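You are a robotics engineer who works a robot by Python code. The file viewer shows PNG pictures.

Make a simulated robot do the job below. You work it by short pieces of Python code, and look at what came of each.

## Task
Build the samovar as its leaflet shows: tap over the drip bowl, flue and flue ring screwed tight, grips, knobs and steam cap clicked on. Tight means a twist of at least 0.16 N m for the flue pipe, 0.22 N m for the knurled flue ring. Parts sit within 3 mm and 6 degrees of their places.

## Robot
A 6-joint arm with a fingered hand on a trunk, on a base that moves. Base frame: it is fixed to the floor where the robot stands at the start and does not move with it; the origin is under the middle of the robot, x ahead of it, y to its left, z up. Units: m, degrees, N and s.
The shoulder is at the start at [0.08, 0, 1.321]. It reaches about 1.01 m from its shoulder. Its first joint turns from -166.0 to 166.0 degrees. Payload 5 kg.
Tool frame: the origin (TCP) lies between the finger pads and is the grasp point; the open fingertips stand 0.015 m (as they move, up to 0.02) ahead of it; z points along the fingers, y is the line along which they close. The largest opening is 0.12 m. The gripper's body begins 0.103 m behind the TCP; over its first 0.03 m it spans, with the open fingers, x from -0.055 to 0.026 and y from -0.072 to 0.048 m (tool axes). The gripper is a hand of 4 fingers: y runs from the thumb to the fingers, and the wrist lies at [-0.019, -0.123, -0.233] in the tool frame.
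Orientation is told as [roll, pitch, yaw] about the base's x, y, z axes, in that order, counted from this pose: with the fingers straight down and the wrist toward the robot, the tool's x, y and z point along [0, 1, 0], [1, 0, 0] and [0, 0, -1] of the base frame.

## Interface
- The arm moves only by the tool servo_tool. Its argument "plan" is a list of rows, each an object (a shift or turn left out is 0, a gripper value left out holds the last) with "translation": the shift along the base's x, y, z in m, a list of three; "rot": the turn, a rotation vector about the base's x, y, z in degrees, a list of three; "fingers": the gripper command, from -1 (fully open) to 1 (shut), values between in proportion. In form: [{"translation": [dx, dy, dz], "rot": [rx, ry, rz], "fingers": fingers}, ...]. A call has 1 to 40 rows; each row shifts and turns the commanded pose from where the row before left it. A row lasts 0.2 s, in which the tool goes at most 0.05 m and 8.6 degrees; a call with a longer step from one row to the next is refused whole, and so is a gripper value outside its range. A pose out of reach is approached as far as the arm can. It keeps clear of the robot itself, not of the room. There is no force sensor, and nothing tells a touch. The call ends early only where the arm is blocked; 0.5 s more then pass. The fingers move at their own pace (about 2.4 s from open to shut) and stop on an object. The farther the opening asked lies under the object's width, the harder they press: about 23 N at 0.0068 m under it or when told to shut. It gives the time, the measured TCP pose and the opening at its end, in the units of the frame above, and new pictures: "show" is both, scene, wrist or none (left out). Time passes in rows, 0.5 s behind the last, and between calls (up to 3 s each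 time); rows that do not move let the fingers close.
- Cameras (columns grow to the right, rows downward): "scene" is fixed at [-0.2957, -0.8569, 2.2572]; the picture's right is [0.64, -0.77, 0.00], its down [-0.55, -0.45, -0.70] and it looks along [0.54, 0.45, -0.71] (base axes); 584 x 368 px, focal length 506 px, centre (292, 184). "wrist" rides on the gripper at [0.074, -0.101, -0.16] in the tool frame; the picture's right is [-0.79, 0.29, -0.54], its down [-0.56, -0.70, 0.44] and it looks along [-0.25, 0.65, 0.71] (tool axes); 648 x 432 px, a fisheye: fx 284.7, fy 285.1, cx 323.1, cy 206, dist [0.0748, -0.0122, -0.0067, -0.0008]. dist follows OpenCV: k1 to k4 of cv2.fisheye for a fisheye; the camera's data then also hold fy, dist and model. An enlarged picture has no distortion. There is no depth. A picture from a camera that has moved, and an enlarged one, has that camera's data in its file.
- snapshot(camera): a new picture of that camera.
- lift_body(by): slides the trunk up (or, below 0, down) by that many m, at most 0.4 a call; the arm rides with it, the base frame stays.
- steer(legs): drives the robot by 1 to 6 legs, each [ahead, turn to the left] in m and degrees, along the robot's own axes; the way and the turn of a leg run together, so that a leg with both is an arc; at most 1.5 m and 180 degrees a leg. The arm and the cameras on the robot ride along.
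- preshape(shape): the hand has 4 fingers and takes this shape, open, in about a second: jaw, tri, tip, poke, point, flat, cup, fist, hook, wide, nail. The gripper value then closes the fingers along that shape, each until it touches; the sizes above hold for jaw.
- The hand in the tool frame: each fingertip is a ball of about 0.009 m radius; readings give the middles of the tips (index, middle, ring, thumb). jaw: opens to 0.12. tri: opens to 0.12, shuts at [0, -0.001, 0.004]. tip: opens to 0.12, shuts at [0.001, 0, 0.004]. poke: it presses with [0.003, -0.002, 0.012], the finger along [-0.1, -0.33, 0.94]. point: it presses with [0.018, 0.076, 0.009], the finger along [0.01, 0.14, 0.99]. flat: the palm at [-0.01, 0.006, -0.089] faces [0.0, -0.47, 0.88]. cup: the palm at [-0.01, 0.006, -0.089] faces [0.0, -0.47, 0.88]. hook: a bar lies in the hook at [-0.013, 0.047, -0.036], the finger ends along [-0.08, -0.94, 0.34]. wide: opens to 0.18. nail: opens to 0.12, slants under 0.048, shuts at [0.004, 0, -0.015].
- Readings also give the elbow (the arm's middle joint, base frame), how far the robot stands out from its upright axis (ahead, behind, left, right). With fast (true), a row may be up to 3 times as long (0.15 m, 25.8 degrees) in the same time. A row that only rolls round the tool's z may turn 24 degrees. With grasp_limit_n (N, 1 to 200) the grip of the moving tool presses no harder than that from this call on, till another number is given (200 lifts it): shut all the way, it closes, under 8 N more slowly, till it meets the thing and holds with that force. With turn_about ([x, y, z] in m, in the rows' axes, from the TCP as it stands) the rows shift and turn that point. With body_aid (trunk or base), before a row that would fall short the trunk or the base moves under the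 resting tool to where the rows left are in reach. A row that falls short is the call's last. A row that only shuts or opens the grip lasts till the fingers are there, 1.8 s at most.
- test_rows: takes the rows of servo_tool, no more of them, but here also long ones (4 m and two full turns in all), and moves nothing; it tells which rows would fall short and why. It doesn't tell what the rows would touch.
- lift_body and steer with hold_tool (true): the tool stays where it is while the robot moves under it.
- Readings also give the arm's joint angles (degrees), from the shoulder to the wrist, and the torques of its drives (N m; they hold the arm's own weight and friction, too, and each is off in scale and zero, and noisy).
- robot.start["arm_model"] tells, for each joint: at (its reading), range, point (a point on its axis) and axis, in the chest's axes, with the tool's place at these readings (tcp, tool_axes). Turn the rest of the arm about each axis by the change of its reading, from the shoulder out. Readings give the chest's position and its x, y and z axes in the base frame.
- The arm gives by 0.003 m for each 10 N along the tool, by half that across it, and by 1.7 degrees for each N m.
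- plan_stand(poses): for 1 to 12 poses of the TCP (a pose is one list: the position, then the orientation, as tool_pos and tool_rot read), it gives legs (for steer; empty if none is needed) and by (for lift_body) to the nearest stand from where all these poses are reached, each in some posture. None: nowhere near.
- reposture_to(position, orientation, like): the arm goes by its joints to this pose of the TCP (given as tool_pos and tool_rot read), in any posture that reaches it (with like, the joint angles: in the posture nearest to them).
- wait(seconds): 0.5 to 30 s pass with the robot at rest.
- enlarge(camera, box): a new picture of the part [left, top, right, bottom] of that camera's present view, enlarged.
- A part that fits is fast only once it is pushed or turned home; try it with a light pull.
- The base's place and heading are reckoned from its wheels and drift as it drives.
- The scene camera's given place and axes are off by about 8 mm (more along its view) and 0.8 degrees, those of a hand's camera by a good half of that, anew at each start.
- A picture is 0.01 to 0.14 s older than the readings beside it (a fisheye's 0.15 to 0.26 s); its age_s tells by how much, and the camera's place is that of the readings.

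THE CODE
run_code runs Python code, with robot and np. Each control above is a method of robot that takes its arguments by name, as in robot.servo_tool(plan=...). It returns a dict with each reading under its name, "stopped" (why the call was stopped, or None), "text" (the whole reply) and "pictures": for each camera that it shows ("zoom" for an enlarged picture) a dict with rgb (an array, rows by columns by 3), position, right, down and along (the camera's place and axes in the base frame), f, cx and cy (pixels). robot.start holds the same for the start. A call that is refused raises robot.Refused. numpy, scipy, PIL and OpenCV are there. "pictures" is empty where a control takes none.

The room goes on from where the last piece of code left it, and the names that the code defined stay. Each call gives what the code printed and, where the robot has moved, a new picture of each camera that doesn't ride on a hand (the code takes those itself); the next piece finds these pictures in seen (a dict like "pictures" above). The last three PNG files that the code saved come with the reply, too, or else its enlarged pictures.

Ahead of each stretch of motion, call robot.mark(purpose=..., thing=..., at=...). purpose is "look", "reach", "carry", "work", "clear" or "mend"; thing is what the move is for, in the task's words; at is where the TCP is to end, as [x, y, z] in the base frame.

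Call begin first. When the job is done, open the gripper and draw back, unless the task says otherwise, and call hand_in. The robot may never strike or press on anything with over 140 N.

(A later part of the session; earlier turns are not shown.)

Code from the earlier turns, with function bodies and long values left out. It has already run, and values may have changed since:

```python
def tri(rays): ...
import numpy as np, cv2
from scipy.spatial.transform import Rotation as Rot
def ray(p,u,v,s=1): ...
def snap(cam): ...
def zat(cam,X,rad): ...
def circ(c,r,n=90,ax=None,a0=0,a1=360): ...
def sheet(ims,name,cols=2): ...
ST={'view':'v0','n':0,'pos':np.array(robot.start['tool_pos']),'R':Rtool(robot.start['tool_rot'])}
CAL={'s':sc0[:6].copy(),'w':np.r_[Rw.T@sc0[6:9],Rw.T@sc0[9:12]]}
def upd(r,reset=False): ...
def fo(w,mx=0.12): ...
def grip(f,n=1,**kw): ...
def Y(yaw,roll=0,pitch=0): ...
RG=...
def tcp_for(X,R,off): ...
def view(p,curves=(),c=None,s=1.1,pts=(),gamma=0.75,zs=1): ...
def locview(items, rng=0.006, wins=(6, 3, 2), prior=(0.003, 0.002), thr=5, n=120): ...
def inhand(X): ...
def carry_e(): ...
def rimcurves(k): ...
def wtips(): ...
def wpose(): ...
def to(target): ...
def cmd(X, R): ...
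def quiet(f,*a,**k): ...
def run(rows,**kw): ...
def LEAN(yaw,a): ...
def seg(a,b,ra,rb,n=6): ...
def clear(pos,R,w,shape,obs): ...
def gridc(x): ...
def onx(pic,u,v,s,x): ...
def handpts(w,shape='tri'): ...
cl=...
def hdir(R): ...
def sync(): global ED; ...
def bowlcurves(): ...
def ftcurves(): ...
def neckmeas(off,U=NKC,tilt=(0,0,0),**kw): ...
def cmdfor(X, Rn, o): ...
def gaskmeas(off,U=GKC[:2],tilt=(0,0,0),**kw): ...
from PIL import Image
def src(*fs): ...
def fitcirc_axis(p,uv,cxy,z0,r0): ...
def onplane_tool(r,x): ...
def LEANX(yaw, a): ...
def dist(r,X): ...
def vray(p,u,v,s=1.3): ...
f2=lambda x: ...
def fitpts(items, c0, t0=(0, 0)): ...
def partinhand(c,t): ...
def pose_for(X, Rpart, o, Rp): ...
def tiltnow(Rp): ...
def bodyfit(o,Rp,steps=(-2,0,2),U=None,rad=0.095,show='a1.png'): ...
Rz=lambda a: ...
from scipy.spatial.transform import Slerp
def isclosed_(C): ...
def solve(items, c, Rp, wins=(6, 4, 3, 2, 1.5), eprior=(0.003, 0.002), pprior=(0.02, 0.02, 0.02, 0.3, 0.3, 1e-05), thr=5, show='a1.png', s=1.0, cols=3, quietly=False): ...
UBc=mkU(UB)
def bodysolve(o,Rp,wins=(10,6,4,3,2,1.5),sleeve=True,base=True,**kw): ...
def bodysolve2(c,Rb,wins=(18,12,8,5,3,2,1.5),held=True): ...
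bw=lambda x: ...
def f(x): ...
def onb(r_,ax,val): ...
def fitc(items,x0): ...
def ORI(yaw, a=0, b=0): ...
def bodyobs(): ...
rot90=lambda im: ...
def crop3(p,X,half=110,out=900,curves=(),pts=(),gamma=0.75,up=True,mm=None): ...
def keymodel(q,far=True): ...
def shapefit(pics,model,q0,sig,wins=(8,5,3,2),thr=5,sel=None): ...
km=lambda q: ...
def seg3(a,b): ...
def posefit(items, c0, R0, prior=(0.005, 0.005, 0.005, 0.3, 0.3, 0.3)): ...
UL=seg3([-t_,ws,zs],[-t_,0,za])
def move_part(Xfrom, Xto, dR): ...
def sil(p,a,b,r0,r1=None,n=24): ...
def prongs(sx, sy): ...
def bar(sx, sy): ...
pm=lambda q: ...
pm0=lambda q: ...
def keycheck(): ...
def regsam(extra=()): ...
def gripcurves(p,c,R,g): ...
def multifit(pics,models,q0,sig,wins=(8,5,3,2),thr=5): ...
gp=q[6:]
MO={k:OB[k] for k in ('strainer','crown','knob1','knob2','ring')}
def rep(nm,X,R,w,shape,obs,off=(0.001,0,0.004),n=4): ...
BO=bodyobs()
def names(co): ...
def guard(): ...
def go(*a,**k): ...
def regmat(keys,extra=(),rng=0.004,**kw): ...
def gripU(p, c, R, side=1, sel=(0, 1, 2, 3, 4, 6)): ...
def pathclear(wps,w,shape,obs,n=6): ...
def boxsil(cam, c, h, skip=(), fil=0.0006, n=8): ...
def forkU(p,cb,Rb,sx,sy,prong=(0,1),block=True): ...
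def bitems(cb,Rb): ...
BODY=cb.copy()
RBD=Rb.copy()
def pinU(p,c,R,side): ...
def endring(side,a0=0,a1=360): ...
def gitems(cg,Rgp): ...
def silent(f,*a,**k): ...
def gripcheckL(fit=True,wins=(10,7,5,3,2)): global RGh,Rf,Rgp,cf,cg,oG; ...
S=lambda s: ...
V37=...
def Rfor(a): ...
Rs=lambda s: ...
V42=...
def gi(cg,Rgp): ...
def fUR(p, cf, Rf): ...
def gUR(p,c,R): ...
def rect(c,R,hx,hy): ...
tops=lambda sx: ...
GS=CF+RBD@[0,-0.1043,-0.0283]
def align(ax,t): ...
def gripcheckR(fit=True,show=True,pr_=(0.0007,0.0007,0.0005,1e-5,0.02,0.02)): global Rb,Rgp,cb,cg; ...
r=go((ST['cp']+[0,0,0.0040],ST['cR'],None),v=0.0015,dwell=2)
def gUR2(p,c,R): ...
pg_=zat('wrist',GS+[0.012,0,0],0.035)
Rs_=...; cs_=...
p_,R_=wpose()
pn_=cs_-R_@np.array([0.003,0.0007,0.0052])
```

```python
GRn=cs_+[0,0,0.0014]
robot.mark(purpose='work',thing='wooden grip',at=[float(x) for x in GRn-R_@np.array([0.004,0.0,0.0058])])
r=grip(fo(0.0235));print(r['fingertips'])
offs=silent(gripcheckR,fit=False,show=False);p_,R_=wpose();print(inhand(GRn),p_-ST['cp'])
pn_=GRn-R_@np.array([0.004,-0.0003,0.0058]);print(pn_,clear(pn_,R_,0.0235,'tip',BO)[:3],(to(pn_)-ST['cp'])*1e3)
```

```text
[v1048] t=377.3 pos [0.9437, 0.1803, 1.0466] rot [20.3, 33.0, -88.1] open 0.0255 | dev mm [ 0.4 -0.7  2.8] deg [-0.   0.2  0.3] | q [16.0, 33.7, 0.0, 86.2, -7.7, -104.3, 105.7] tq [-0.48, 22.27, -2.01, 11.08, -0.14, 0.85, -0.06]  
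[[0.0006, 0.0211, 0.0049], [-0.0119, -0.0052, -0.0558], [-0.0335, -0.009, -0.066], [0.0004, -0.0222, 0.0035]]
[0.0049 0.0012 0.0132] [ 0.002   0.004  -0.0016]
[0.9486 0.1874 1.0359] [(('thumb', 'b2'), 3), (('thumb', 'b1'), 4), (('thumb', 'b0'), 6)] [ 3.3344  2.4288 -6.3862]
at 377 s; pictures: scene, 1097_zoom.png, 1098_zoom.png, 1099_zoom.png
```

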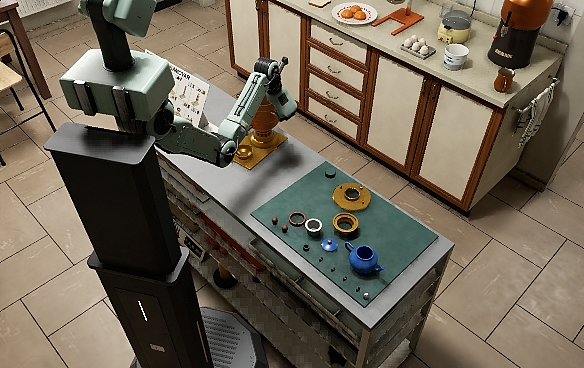

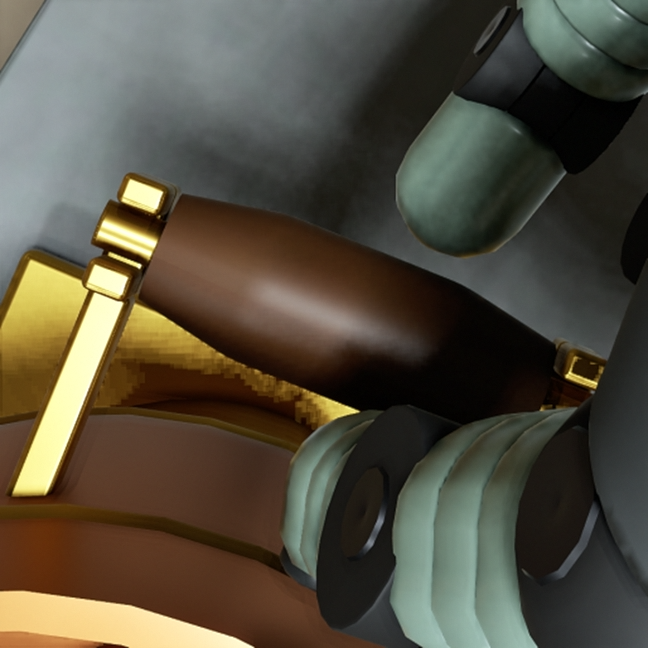

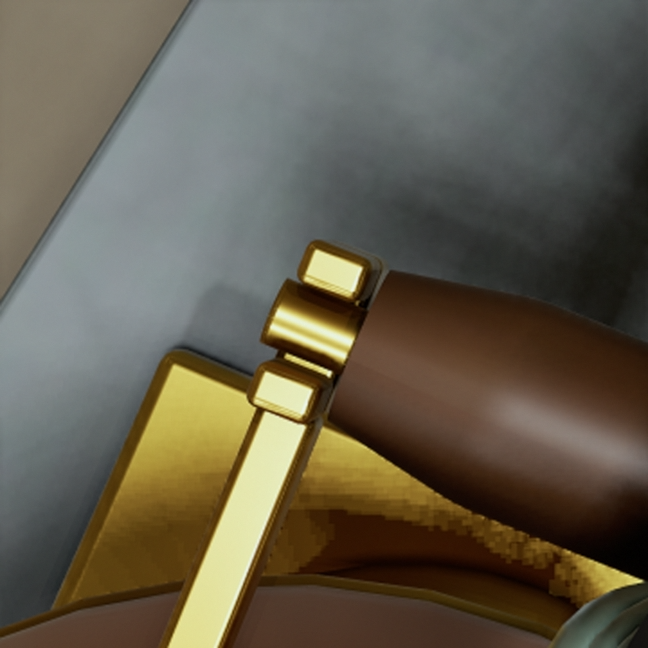

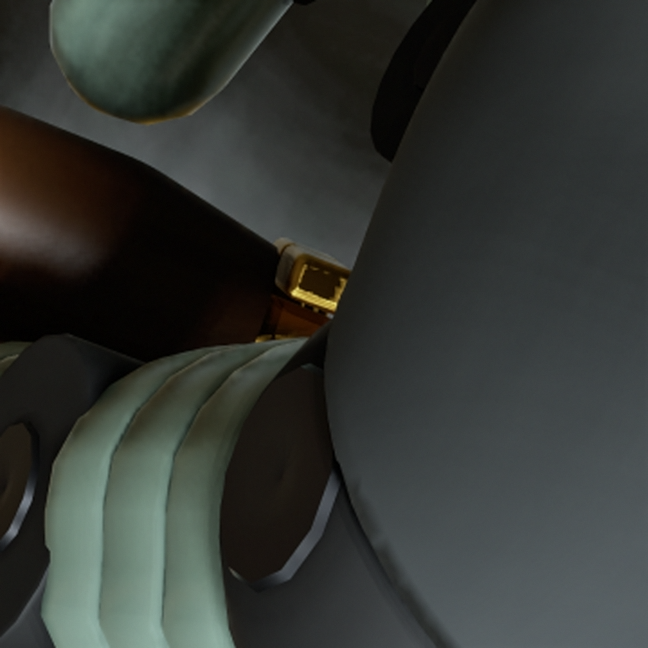

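```python
r=go((to(pn_),ST['cR'],None),v=0.004,dwell=1)
r=grip(1,grasp_limit_n=7);print(r['fingertips'])
oG=np.array([0.004,0,0.0058]);offs=gripcheckR(fit=False,show=False);print(inhand(GRn))
r=go((ST['cp']+[0,0,0.0035],ST['cR'],None),v=0.0015,dwell=2)
offs=gripcheckR(fit=False,show=True);print(r['fingertips'],inhand(GRn))
```

```text
[v1049] t=378.5 pos [0.9489, 0.1828, 1.0406] rot [20.3, 33.0, -88.1] open 0.0249 | dev mm [ 2.3 -0.6  3.2] deg [-0.   0.2  0.3] | q [15.8, 33.9, 0.0, 84.8, -7.7, -103.2, 106.0] tq [0.48, 21.72, -0.91, 11.03, -0.16, 0.83, -0.13]  
[v1050] t=379.8 pos [0.9487, 0.183, 1.0403] rot [20.3, 33.0, -88.1] open 0.0171 | dev mm [ 2.1 -0.4  2.9] deg [-0.   0.2  0.3] | q [15.8, 33.9, 0.0, 84.8, -7.7, -103.1, 106.0] tq [0.39, 22.52, -1.25, 10.46, -0.58, 0.85, -0.15]  
[[0.002, 0.0173, 0.0049], [-0.0108, -0.0038, -0.0624], [-0.0337, -0.008, -0.0716], [-0.0002, -0.0158, 0.0034]]
body [ 1.  -0.  -0.1] tilt [-0.06 -0.03]
in hand [ 0.004  -0.      0.0058] [ 0.9335 -0.0075  0.3584] pins off (near,far) mm [array([ 1.1,  0.1, -0.9]), array([ 1.1,  0.1, -1.1])]
[0.0035 0.0001 0.0057]
[v1051] t=381.4 pos [0.947, 0.1829, 1.0415] rot [20.3, 33.0, -88.1] open 0.0168 | dev mm [ 0.4 -0.5  0.6] deg [-0.   0.2  0.3] | q [15.8, 34.0, 0.0, 85.0, -7.7, -103.5, 106.0] tq [-0.27, 24.03, -1.32, 11.95, -0.42, 1.07, -0.07]  
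body [0.5 0.7 0.2] tilt [-0.49 -0.27]
in hand [0.004  0.     0.0058] [ 0.9335 -0.0075  0.3584] pins off (near,far) mm [array([1.1, 0.3, 1.2]), array([1.1, 0.4, 1. ])]
[[0.002, 0.0173, 0.0049], [-0.0104, -0.0025, -0.0686], [-0.0334, -0.006, -0.0782], [-0.0002, -0.0158, 0.0034]] [0.0029 0.0014 0.0072]
at 381 s; pictures: scene, a1.png
```

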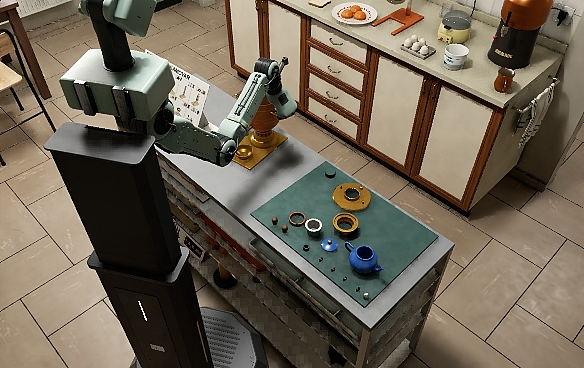

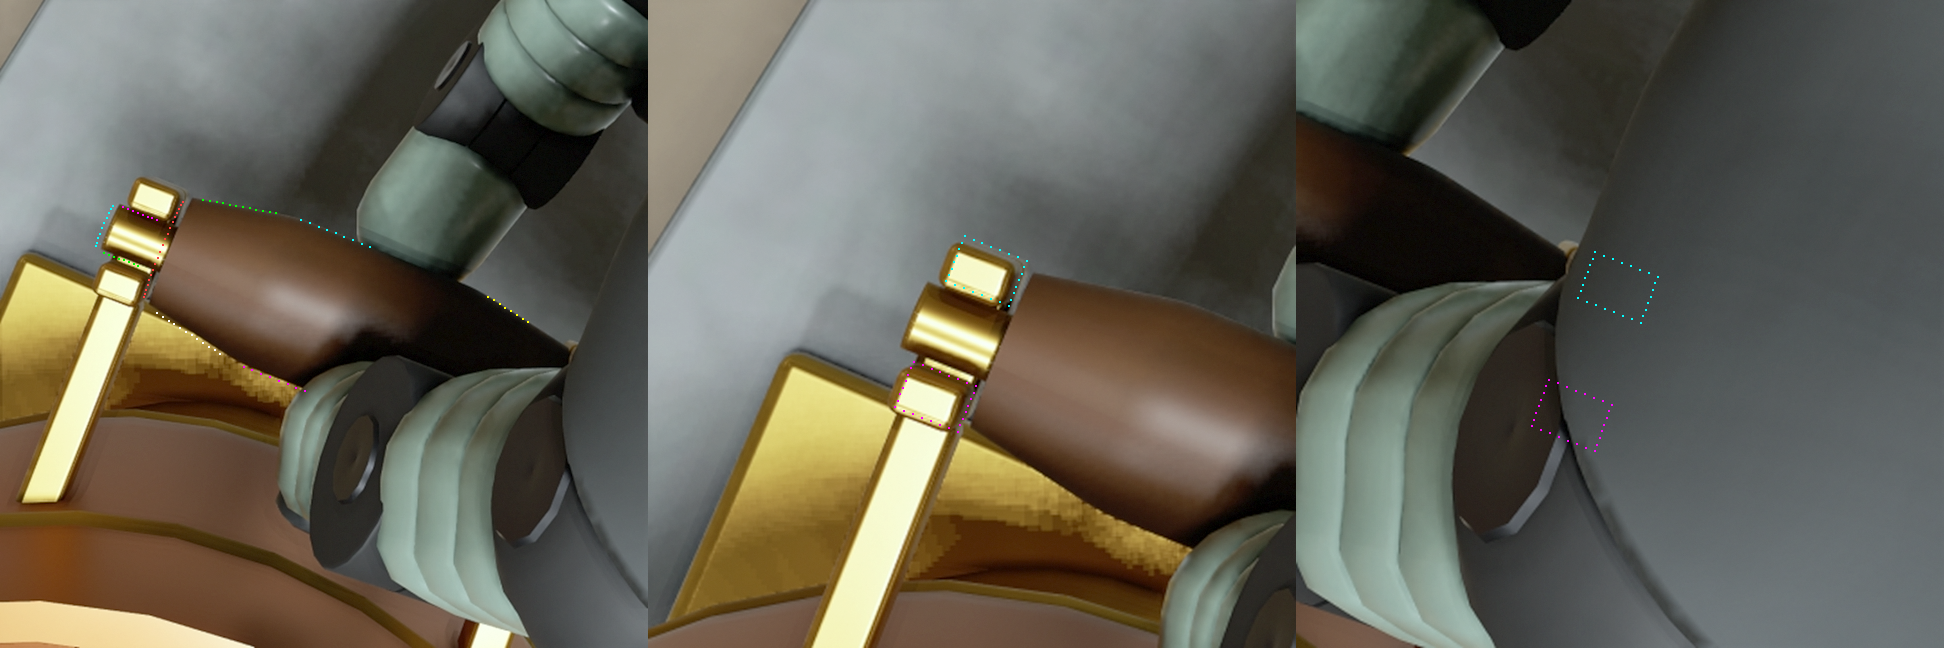

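```python
r=go((ST['cp']+[0,0,-0.0033],ST['cR'],None),v=0.002,dwell=1)
robot.mark(purpose='clear',thing='wooden grip',at=[float(x) for x in wpose()[0]-0.03*ST['cR'][:,2]])
r=grip(fo(0.0235))
offs=gripcheckR(fit=False,show=False)
pl=[V37['lid'],V42['lid'],zat('scene',[0.905,-0.2,0.84],0.095)]
c0=np.array([0.905,-0.2,0.85])
sheet([view(p,[circ(c0,0.03),circ(c0+[0,0,-0.014],0.072)],s=1.0) for p in pl],'a1.png',3)
```

```text
[v1052] t=382.5 pos [0.9475, 0.1828, 1.0401] rot [20.4, 33.0, -88.1] open 0.0168 | dev mm [ 0.9 -0.6  2.5] deg [-0.   0.1  0.2] | q [15.8, 33.8, 0.0, 85.0, -7.7, -103.2, 106.0] tq [-1.09, 22.1, -1.02, 10.73, 0.16, 0.61, -0.14]  
[v1053] t=384.0 pos [0.9473, 0.1831, 1.0398] rot [20.4, 33.0, -88.1] open 0.0237 | dev mm [ 0.7 -0.3  2.2] deg [-0.   0.1  0.2] | q [15.8, 33.8, 0.0, 84.9, -7.7, -103.2, 106.0] tq [-0.91, 22.27, -1.05, 10.49, -0.12, 0.68, 0.01]  
body [ 1.1 -0.6 -0.1] tilt [-0.07  0.02]
in hand [0.004  0.     0.0058] [ 0.9335 -0.0075  0.3584] pins off (near,far) mm [array([ 0.5,  0. , -0.9]), array([ 0.5,  0.1, -1.1])]
at 384 s; pictures: scene, a1.png
```

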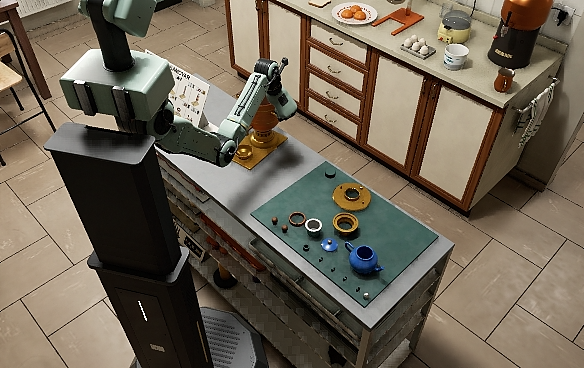

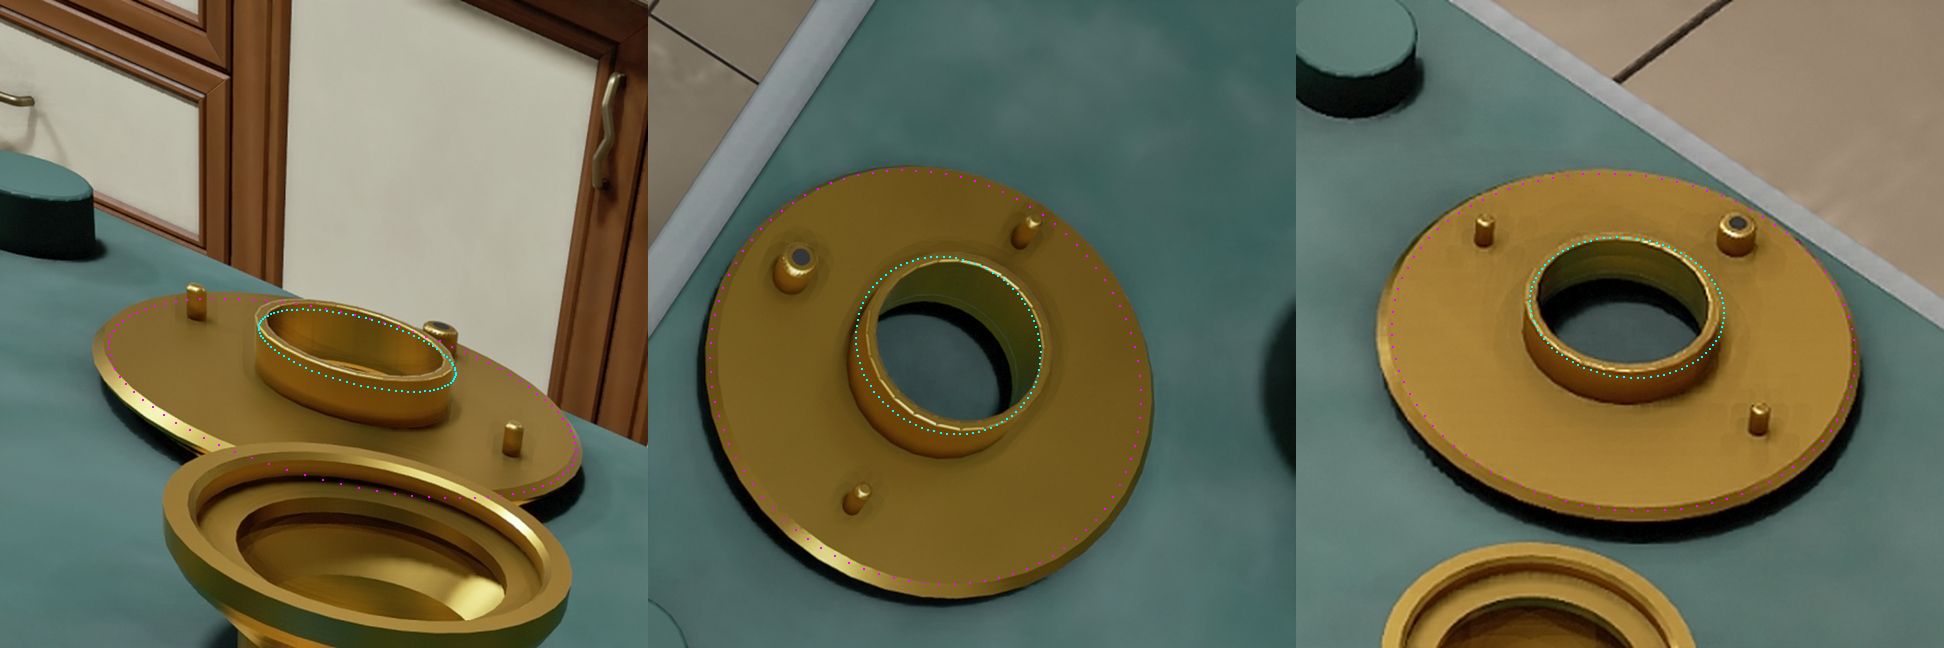

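```python
pl=[V37['lid'],V42['lid'],pl[2]]
pin_px={'L':[(196,287),(864-648,491),(1486-1296,219)],'R':[(514,425),(1033-648,221),(1760-1296,406)],'V':[(440,327),(800-648,257),(1738-1296,223)]}
PT={}
for k,v in pin_px.items():
    X,e=tri([ray(p,*uv) for p,uv in zip(pl,v)]);PT[k]=X;print(k,X.round(4),np.round(e,4))
print((PT['L']+PT['R'])/2,np.linalg.norm(PT['L']-PT['R'])/2,np.degrees(np.arctan2(*(PT['L']-PT['R'])[[1,0]]))-90)
c=(PT['L']+PT['R'])/2
# q: x,y,ztop,r_in,r_out,zdisc,rdisc_top,z_edge,r_edge
def mk(sel):
    def m(q):
        C=[circ([q[0],q[1],q[2]],q[3],120),circ([q[0],q[1],q[2]-0.0005],q[4],120),circ([q[0],q[1],q[5]],q[6],160),circ([q[0],q[1],q[7]],q[8],160),circ([q[0],q[1],q[5]],q[4],60,a0=130,a1=270),circ([q[0],q[1],q[5]],q[4],60,a0=20,a1=150)]
        return [C[i] for i in sel]
    return m
qL=multifit(pl,[mk([0,1,2,4]),mk([0,1,2,3,5]),mk([0,1,2,3,4])],[c[0],c[1],0.853,0.0268,0.030,0.838,0.072,0.835,0.0755],[0.003]*9,wins=(8,5,3,2,1.5))
sheet([view(p,mk(range(6))(qL),s=1.0,pts=list(PT.values())) for p in pl],'a1.png',3)
```

```text
L [ 0.8912 -0.1545  0.8333] [0.021  0.0162 0.0286]
R [ 0.8792 -0.2969  0.8207] [0.0502 0.0148 0.0519]
V [ 0.9551 -0.2348  0.8296] [0.0334 0.0093 0.0358]
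[ 0.8852 -0.2257  0.827 ] 0.07175801775638822 -4.814646850863397
[ 0.8851 -0.2261  0.8518  0.0271  0.031   0.8373  0.072   0.8344  0.0756] +- [0.03 0.02 0.02 0.02 0.02 0.03 0.04 0.07 0.04] [82, 60, 112]
at 384 s; pictures: a1.png
```

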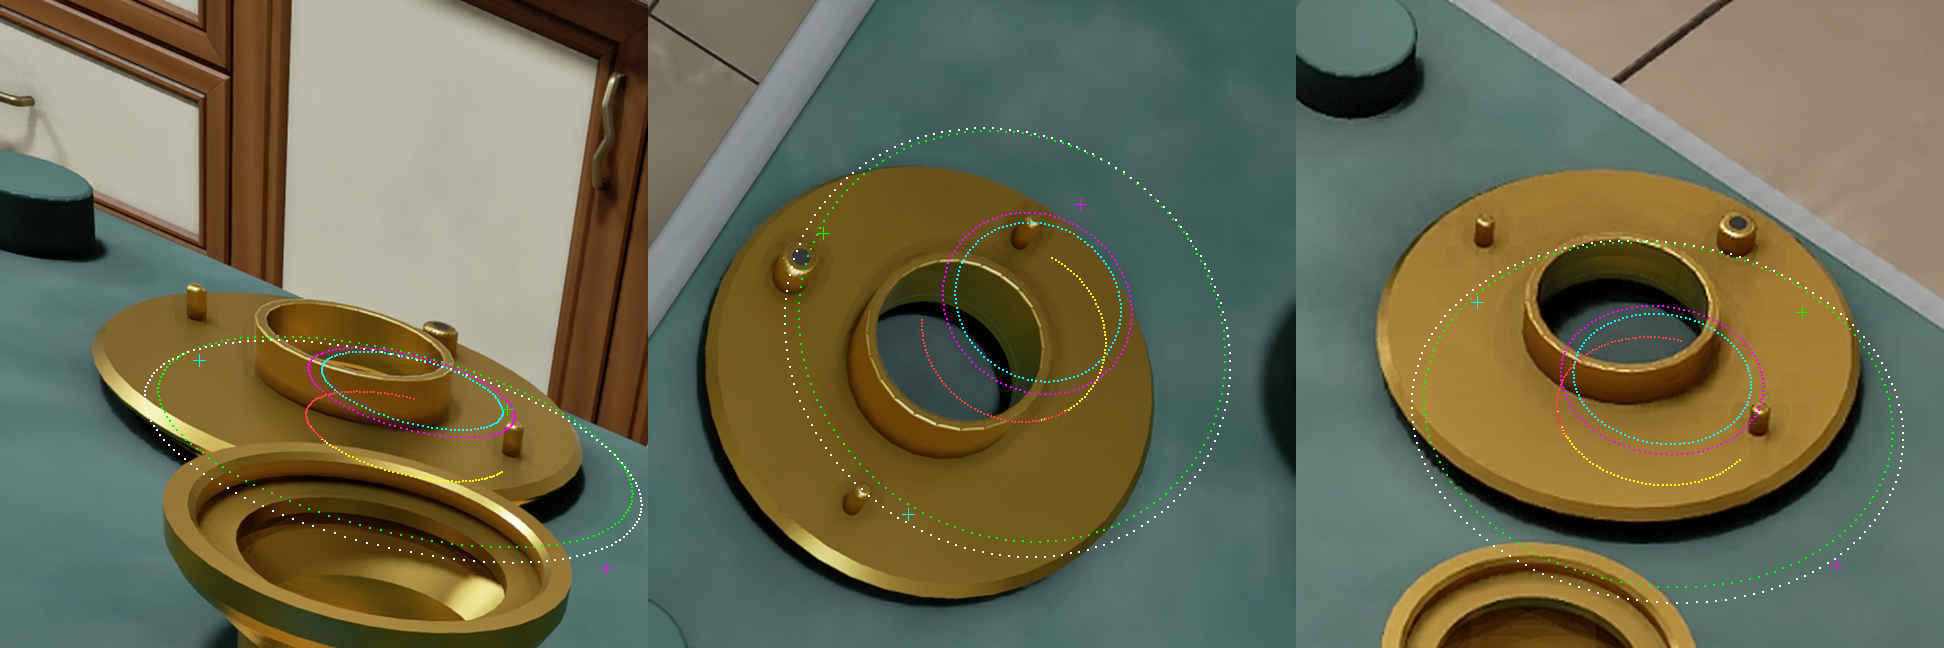

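```python
for k,v in pin_px.items():
    X,e=tri([ray(p,*uv) for p,uv in zip(pl[:2],v[:2])]);PT[k]=X;print(k,X.round(4),np.round(e,4))
print((PT['L']+PT['R'])/2,np.linalg.norm(PT['L']-PT['R'])/2,np.degrees(np.arctan2(*(PT['L']-PT['R'])[[1,0]]))-90)
c=(PT['L']+PT['R'])/2
qL=multifit(pl,[mk([0,1,2,4]),mk([0,1,2,3,5]),mk([0,1,2,3,4])],[c[0],c[1],0.853,0.0268,0.030,0.838,0.072,0.835,0.0755],[0.003]*9,wins=(8,5,3,2,1.5))
sheet([view(p,mk(range(6))(qL),s=1.0,pts=list(PT.values())) for p in pl],'a1.png',3)
```

```text
L [ 0.9097 -0.1436  0.8481] [0.0001 0.0001]
R [ 0.8967 -0.255   0.8481] [0.0001 0.0001]
V [ 0.959  -0.2062  0.8476] [0.0003 0.0003]
[ 0.9032 -0.1993  0.8481] 0.05607006715108982 -6.6364268047009745
[ 0.9031 -0.1995  0.8539  0.0266  0.0299  0.8388  0.0721  0.8357  0.0751] +- [0.01 0.01 0.01 0.01 0.01 0.01 0.01 0.02 0.01] [437, 598, 601]
at 384 s; pictures: a1.png
```

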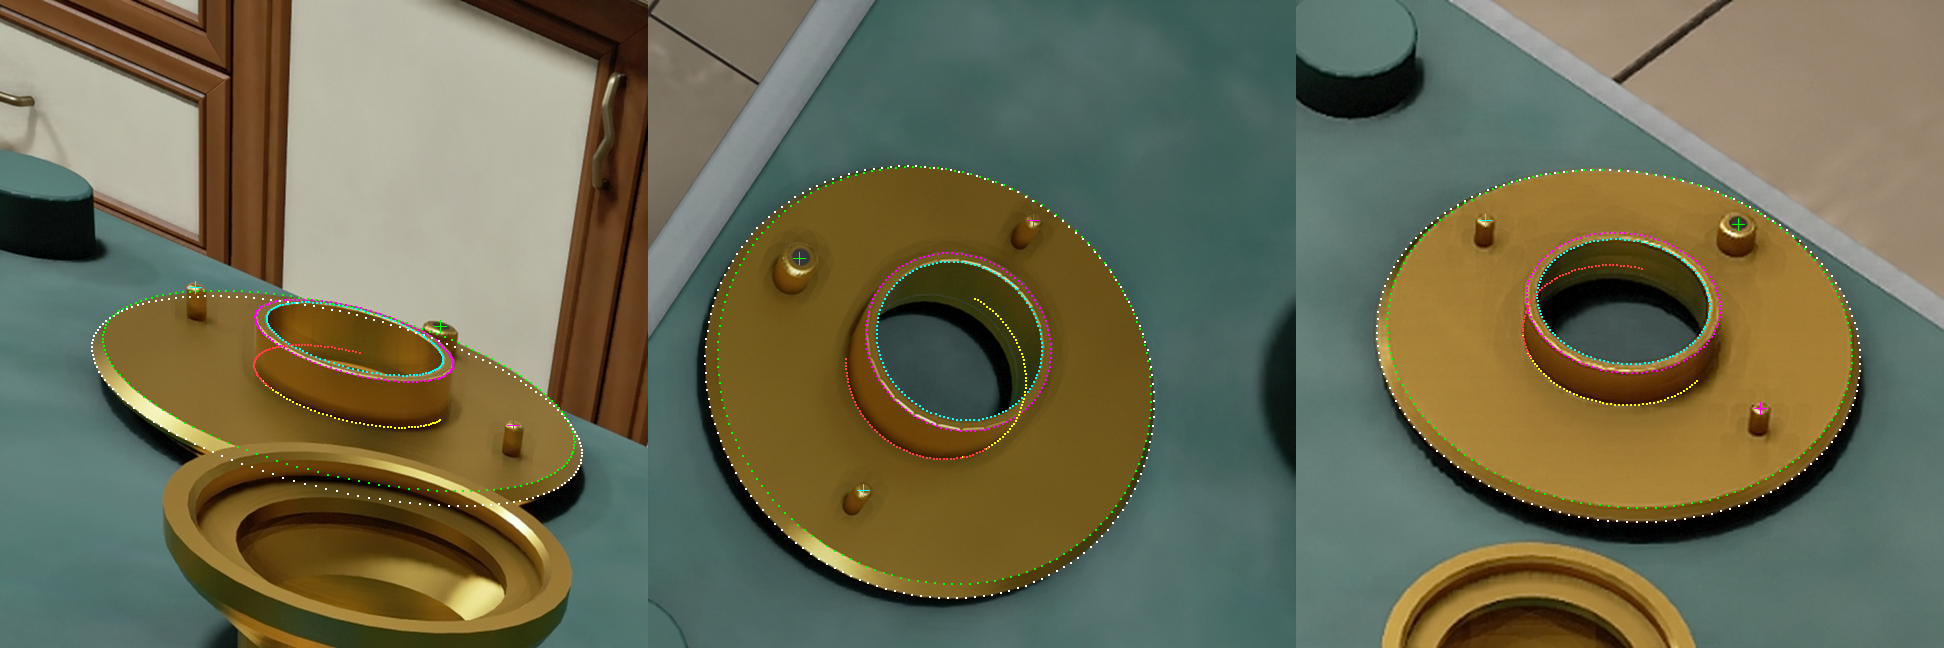

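```python
LID=np.array([0.9031,-0.1995,0.8539]);LIDH=-6.7
RG['lid']=np.r_[LID,0.0266]
BO['gripR']=(GRn[0],GRn[1],0.0095,GRn[2]-0.008,GRn[2]+0.008)
Rl=Y(-52);ED=np.array([0.0025,0.002,-0.001])
c0=ST['cp'].copy();Rc0=ST['cR'].copy();sl=Slerp([0,1],Rot.from_matrix([Rc0,Rl]));Rs=lambda s:sl(s).as_matrix()
ph=cmd(LID+[0,0,0.05],Rl)
WP=[(c0-0.022*Rc0[:,2],Rc0,None,0.012),(c0+[-0.012,-0.05,0.032],Rs(0.08),None,0.035),(np.array([0.915,-0.05,1.02]),Rs(0.6),None),(ph+[0,0.01,0.025],Rl,None),(ph,Rl,None,0.02)]
pathclear(WP,0.0237,'tip',{**MO,**BO})
r=go(*WP[:2],dwell=0) if False else None
```

```text
[0.939 0.172 1.055] (('thumb', 'gripR'), 0) q6 -106 q4 86 err 0.0
[0.935 0.133 1.07 ] (('thumb', 'gripR'), 16) q6 -109 q4 89 err 0.0
[ 0.915 -0.05   1.02 ] (('thumb', 'f-1-1110'), 57) q6 -107 q4 88 err 0.0
[ 0.901 -0.192  0.93 ] (('index', 'mat'), 88) q6 -92 q4 75 err 0.0
[ 0.901 -0.202  0.905] (('index', 'mat'), 63) q6 -70 q4 70 err 0.0
at 384 s; pictures: none, as the robot has not moved
```

```python
robot.mark(purpose='reach',thing='lid',at=[float(x) for x in LID])
r=go(*WP,dwell=0)
r=upd(robot.preshape(shape='tri'))
CAL[ST['view']]=np.r_[0.002,0.001,-0.003,0,0,0]
pw=snap('wrist');Image.fromarray(pw['rgb']).resize((1296,864)).save('a2.png')
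ULID=lambda:[circ([0,0,0],0.0266,120),circ([0,0,-0.0005],0.0299,120),circ([0,0,-0.0151],0.0721,160),circ([0,0,-0.0182],0.0751,160)]
pz=zat('wrist',LID+[0,0,-0.012],0.09)
locview([(pz,[LID+u for u in ULID()])],rng=0.004)
sheet([view(pz,[LID+u for u in ULID()],s=1.3,pts=list(PT.values()))],'a1.png',1);sync()
```

```text
[v1054] t=387.9 pos [0.9018, -0.2014, 0.9065] rot [0.0, 0.0, -52.0] open 0.0242 | dev mm [1.2 0.1 1.6] deg [ 0. -0.  0.] | q [44.9, 27.7, 0.0, 70.5, -20.1, -67.0, 34.4] tq [-0.58, 20.5, -0.6, 11.71, -0.52, 1.45, 0.11]  
[v1055] t=388.8 pos [0.9023, -0.2029, 0.9086] rot [0.1, 0.0, -52.0] open 0.1143 | dev mm [ 1.7 -1.4  3.7] deg [ 0.1 -0.1  0. ] | q [44.9, 27.7, 0.0, 70.7, -20.1, -67.0, 34.4] tq [0.15, 20.99, -0.37, 12.06, -0.51, 1.42, 0.16]  
view v1055 mm [ 1.1  3.  -2.5] deg [ 0.05 -0.   -0.  ] +- [0.1 0.1 0.2] [98, 84, 122, 127]
ED [ 3.3  1.9 -1.2]
at 389 s; pictures: scene, a2.png, a1.png
```

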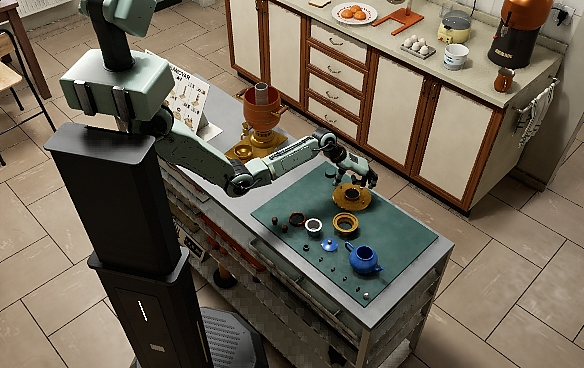

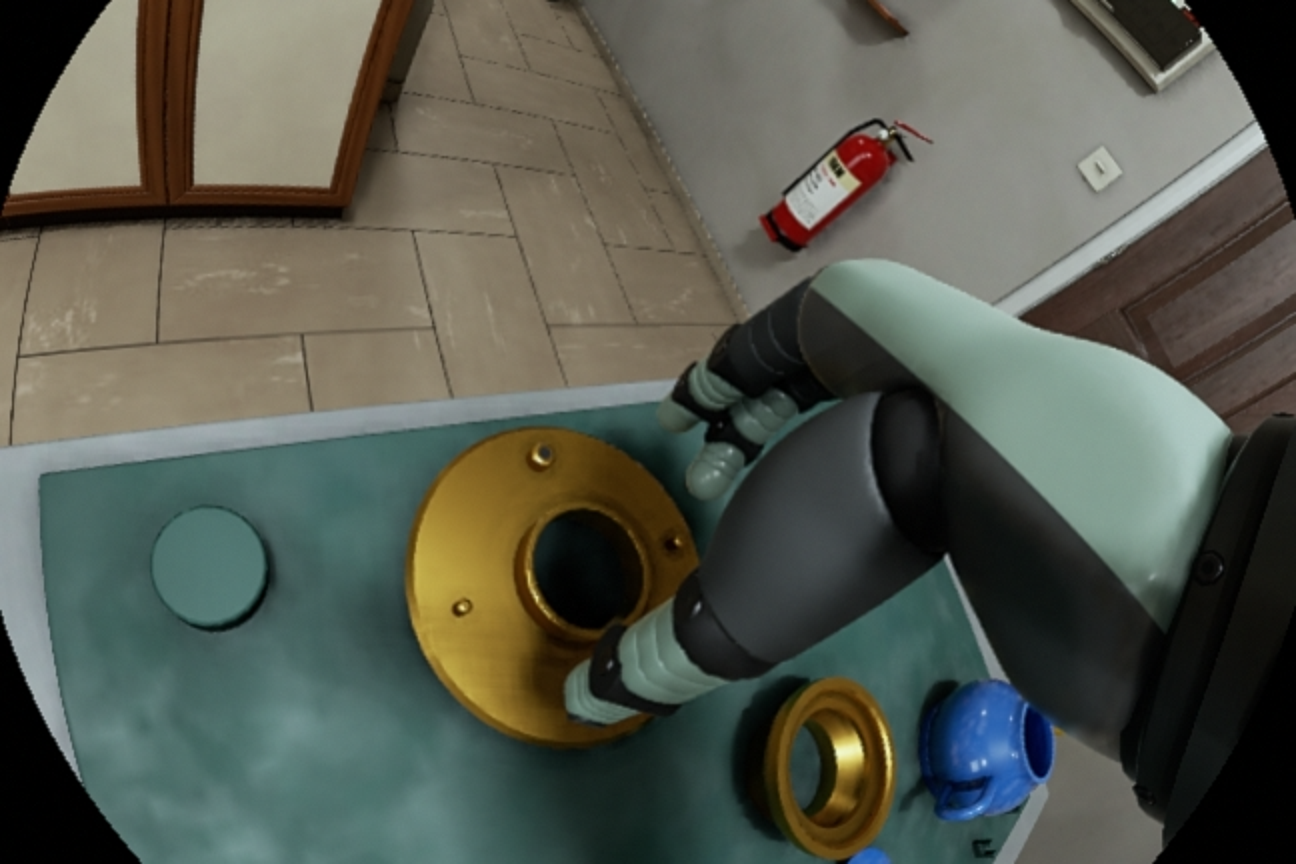

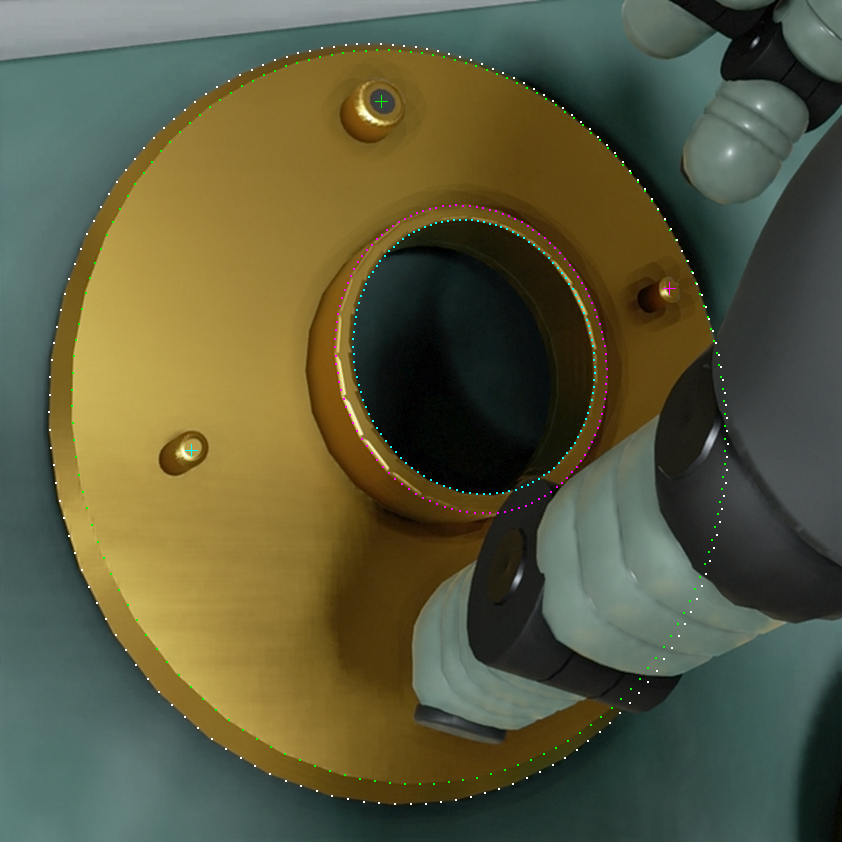

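```python
Rl=ORI(-52,1.5,0);offL=np.array([0,-0.0007,0.004])
pgl=tcp_for([LID[0],LID[1],0.8496],Rl,offL)
r=go((to(pgl+[0,0,0.02]),Rl,fo(0.072),0.02),(to(pgl+[0,0,0.0005]),Rl,fo(0.072),0.01),dwell=2)
carry_e();pz=zat('wrist',LID+[0,0,-0.012],0.09)
locview([(pz,[LID+u for u in ULID()]),(zat('wrist',RG['crown'][:3],0.065),rimcurves('crown'))],rng=0.003)
print((wpose()[0]-pgl)*1e3);t_=wtips()[[0,1,3]];print('r',np.hypot(*(t_-LID)[:,:2].T),'z',t_[:,2])
psb=zat('scene',BODY+[0,0,-0.03],0.13)
sheet([view(pz,[LID+u for u in ULID()],s=1.3,pts=wtips()),view(psb,[BODY+u@RBD.T for u in UBc[:2]]+gripcurves(psb,GRn,RBD,gp),s=1.3)],'a1.png',2)
```

```text
[v1056] t=390.7 pos [0.9025, -0.2012, 0.8588] rot [-0.1, -1.4, -51.9] open 0.0721 | dev mm [2.4 0.6 3.6] deg [0.  0.1 0.1] | q [44.6, 27.2, 0.0, 62.7, -22.8, -58.1, 38.7] tq [-0.42, 21.58, -0.34, 11.7, -0.5, 1.39, 0.02]  
view v1056 mm [ 2.1  4.6 -2.6] deg [0.05 0.03 0.04] +- [0.1 0.1 0.1] [93, 53, 108, 106, 116, 97]
[0.1402 1.0728 0.4754]
r [0.0462 0.0459 0.0456] z [0.8504 0.8501 0.8488]
at 391 s; pictures: scene, a1.png
```

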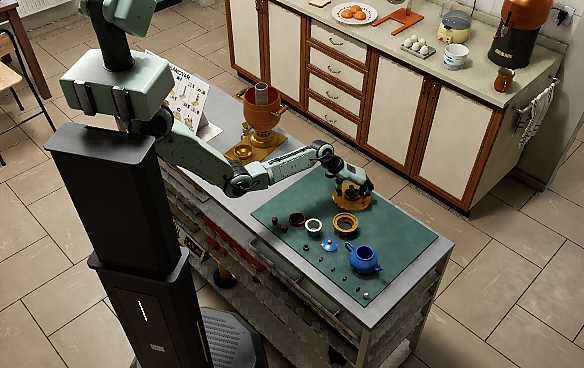

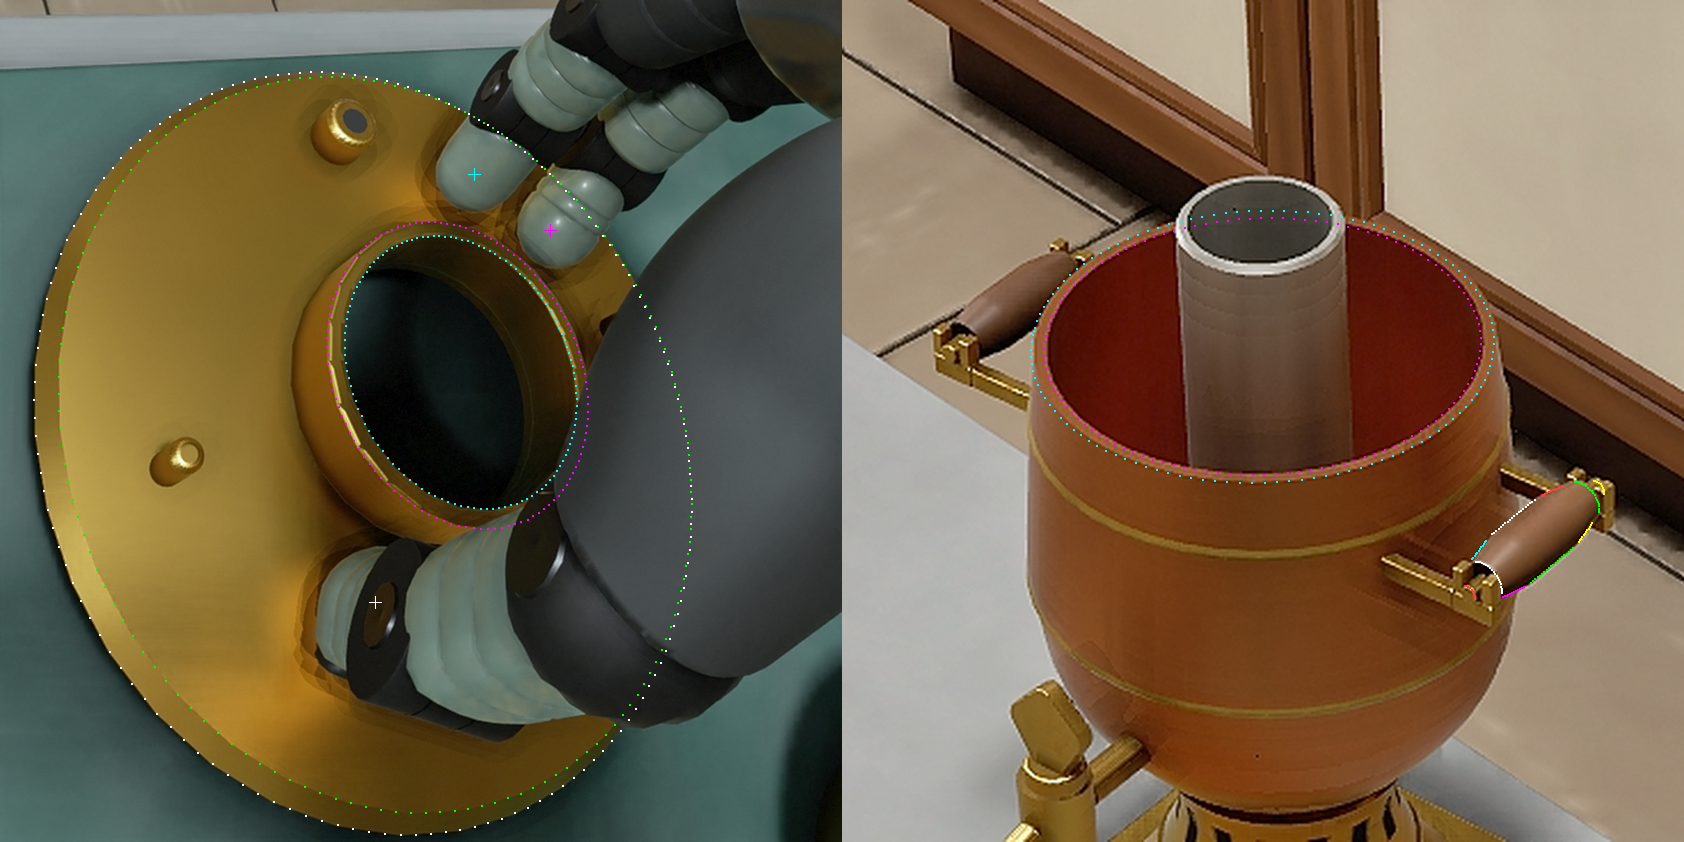

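```python
r=grip(1,grasp_limit_n=8);r=grip(1,grasp_limit_n=15);print(r['fingertips'])
carry_e();pz=zat('wrist',LID+[0,0,-0.012],0.09);pzs=zat('scene',LID+[0,0,-0.012],0.095)
def pinsU():
    return [circ([0,0.056,-0.0059],0.0021,24),circ([0,-0.056,-0.0059],0.0021,24),circ([0.056,0,-0.0059],0.003,30)]
locview([(zat('wrist',RG['crown'][:3],0.065),rimcurves('crown')),(zat('wrist',RG['teapot'][:3],0.045),rimcurves('teapot')),(zat('wrist',[0.9556,-0.0589,0.84],0.04),[])],rng=0.003)
UL=ULID();ULw=[UL[0],UL[2],UL[3]]+[pinsU()[i] for i in (0,2)]
cl,Rlid=solve([(pz,ULw,[]),(pzs,[UL[0],UL[2],UL[3]],[])],LID,Rz(LIDH),wins=(8,6,4,3,2),eprior=(0.002,0.0005),pprior=(0.002,0.002,0.001,0.02,0.02,0.03),show='a1.png',s=1.3,cols=2)
print((cl-LID)*1e3);t_=wtips()[[0,1,3]];print('r',np.hypot(*(t_-cl)[:,:2].T),'z',t_[:,2])
oL=inhand(cl);RLh=wpose()[1].T@Rlid;print(oL)
psb=zat('scene',BODY+[0,0,-0.03],0.13)
cb,Rb=solve([(psb,UBc[:2]+[u+[0.00057,0,-0.0011] for u in forkU(psb,BODY,RBD,-1,-1)+forkU(psb,BODY,RBD,-1,1)],[])],BODY,RBD,wins=(6,4,3,2),eprior=(1e-6,1e-6),pprior=(0.003,0.003,0.0003,0.002,0.002,0.05),show=None)
```

```text
[v1057] t=392.4 pos [0.9027, -0.2013, 0.8585] rot [0.0, -1.4, -51.9] open 0.0517 | dev mm [2.6 0.5 3.3] deg [0.1 0.1 0.1] | q [44.6, 27.2, 0.0, 62.7, -22.8, -58.0, 38.7] tq [-0.75, 21.46, -0.95, 12.01, -0.6, 1.18, 0.1]  
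[v1058] t=393.1 pos [0.9027, -0.2011, 0.8588] rot [0.0, -1.4, -51.9] open 0.0488 | dev mm [2.6 0.7 3.6] deg [0.1 0.1 0.1] | q [44.6, 27.2, 0.0, 62.7, -22.8, -58.0, 38.7] tq [-0.04, 21.09, -0.68, 11.68, -0.68, 1.57, -0.08]  
[[0.0114, 0.0334, 0.0055], [-0.0123, 0.0332, 0.0055], [-0.0332, -0.0063, -0.0769], [0.0002, -0.0369, 0.0034]]
Traceback (most recent call last):
  File "code211", line 5, in <module>
    locview([(zat('wrist',RG['crown'][:3],0.065),rimcurves('crown')),(zat('wrist',RG['teapot'][:3],0.045),rimcurves('teapot')),(zat('wrist',[0.9556,-0.0589,0.84],0.04),[])],rng=0.003)
    ~~~~~~~^^^^^^^^^^^^^^^^^^^^^^^^^^^^^^^^^^^^^^^^^^^^^^^^^^^^^^^^^^^^^^^^^^^^^^^^^^^^^^^^^^^^^^^^^^^^^^^^^^^^^^^^^^^^^^^^^^^^^^^^^^^^^^^^^^^^^^^^^^^^^^^^^^^^^^^^^^^^^^^^^^^^^^^^^^^^
IndexError: list index out of range
at 393 s; pictures: scene, 1158_zoom.png, 1159_zoom.png, 1160_zoom.png
```

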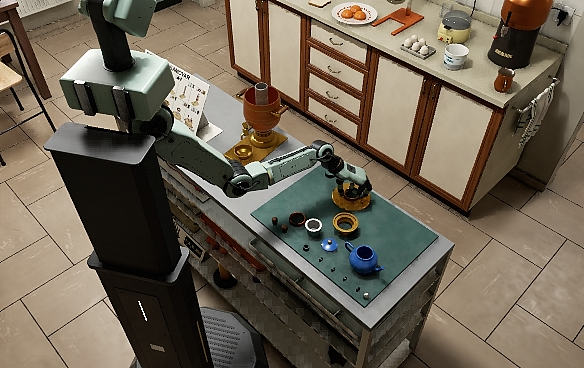

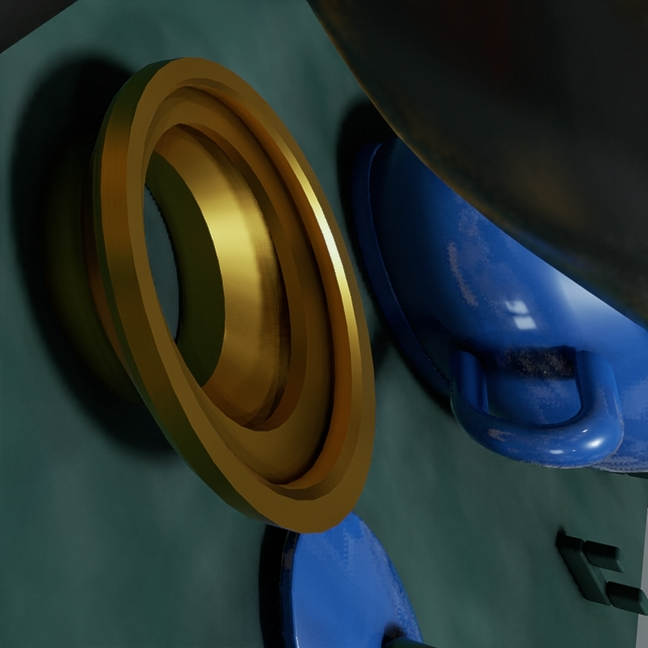

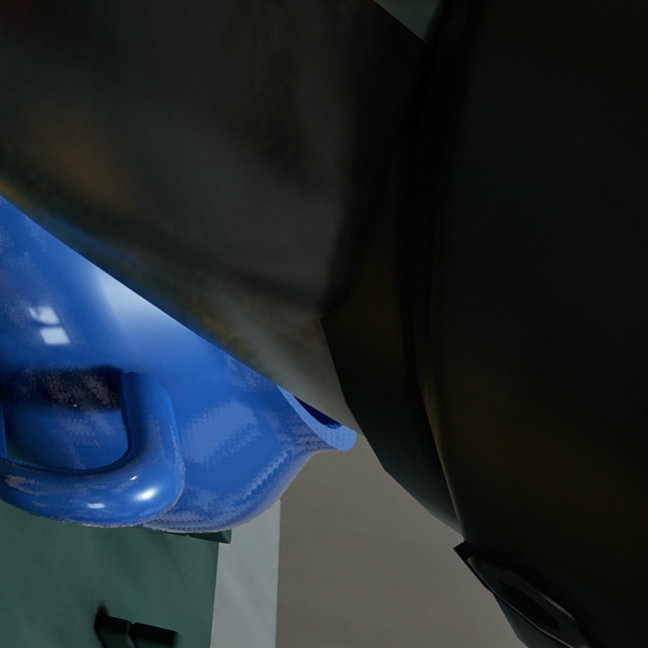

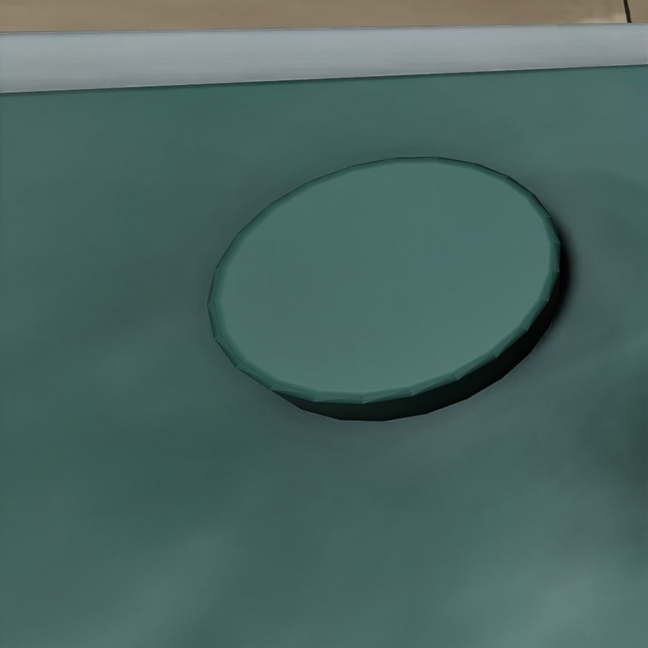

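```python
pcr=zat('wrist',RG['crown'][:3],0.065)
UL=ULID();ULw=[UL[0],UL[2],UL[3]]+[pinsU()[i] for i in (0,2)]
cl,Rlid=solve([(pz,ULw,[]),(pzs,[UL[0],UL[2],UL[3]],[]),(pcr,[],rimcurves('crown'))],LID,Rz(LIDH),wins=(8,6,4,3,2),eprior=(0.002,0.001),pprior=(0.002,0.002,0.001,0.02,0.02,0.03),show='a1.png',s=1.0,cols=3)
print((cl-LID)*1e3);t_=wtips()[[0,1,3]];print('r',np.hypot(*(t_-cl)[:,:2].T),'z',t_[:,2])
oL=inhand(cl);RLh=wpose()[1].T@Rlid;print(oL)
psb=zat('scene',BODY+[0,0,-0.03],0.13)
cb,Rb=solve([(psb,UBc[:2]+[u+[0.00057,0,-0.0011] for u in forkU(psb,BODY,RBD,-1,-1)+forkU(psb,BODY,RBD,-1,1)],[])],BODY,RBD,wins=(6,4,3,2),eprior=(1e-6,1e-6),pprior=(0.003,0.003,0.0003,0.002,0.002,0.05),show=None)
```

```text
c [ 0.9019 -0.198   0.8539] tilt [-0.06  0.03] hd -7.2 +- [0.1 0.  0.1] [0.06 0.05 0.07] | e [ 2.1  4.5 -3.1] [0.1  0.07 0.03] [88, 104, 101, 24, 30, 99, 141, 150, 120, 109]
[-1.196   1.4722  0.0024]
r [0.0373 0.0369 0.0351] z [0.8489 0.8489 0.8492]
[-0.0008 -0.0017 -0.0004]
c [0.9494 0.2934 1.0632] tilt [-0.02  0.04] hd 2.53 +- [0.3 0.3 0.3] [0.06 0.07 0.07] | e [ 2.1  4.5 -3.1] [0.1  0.07 0.03] [110, 110, 5, 4, 7, 7, 5, 4, 6, 7, 6, 15, 8, 4, 4, 7, 7, 5, 4, 7, 7, 15, 8]
at 393 s; pictures: a1.png
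```

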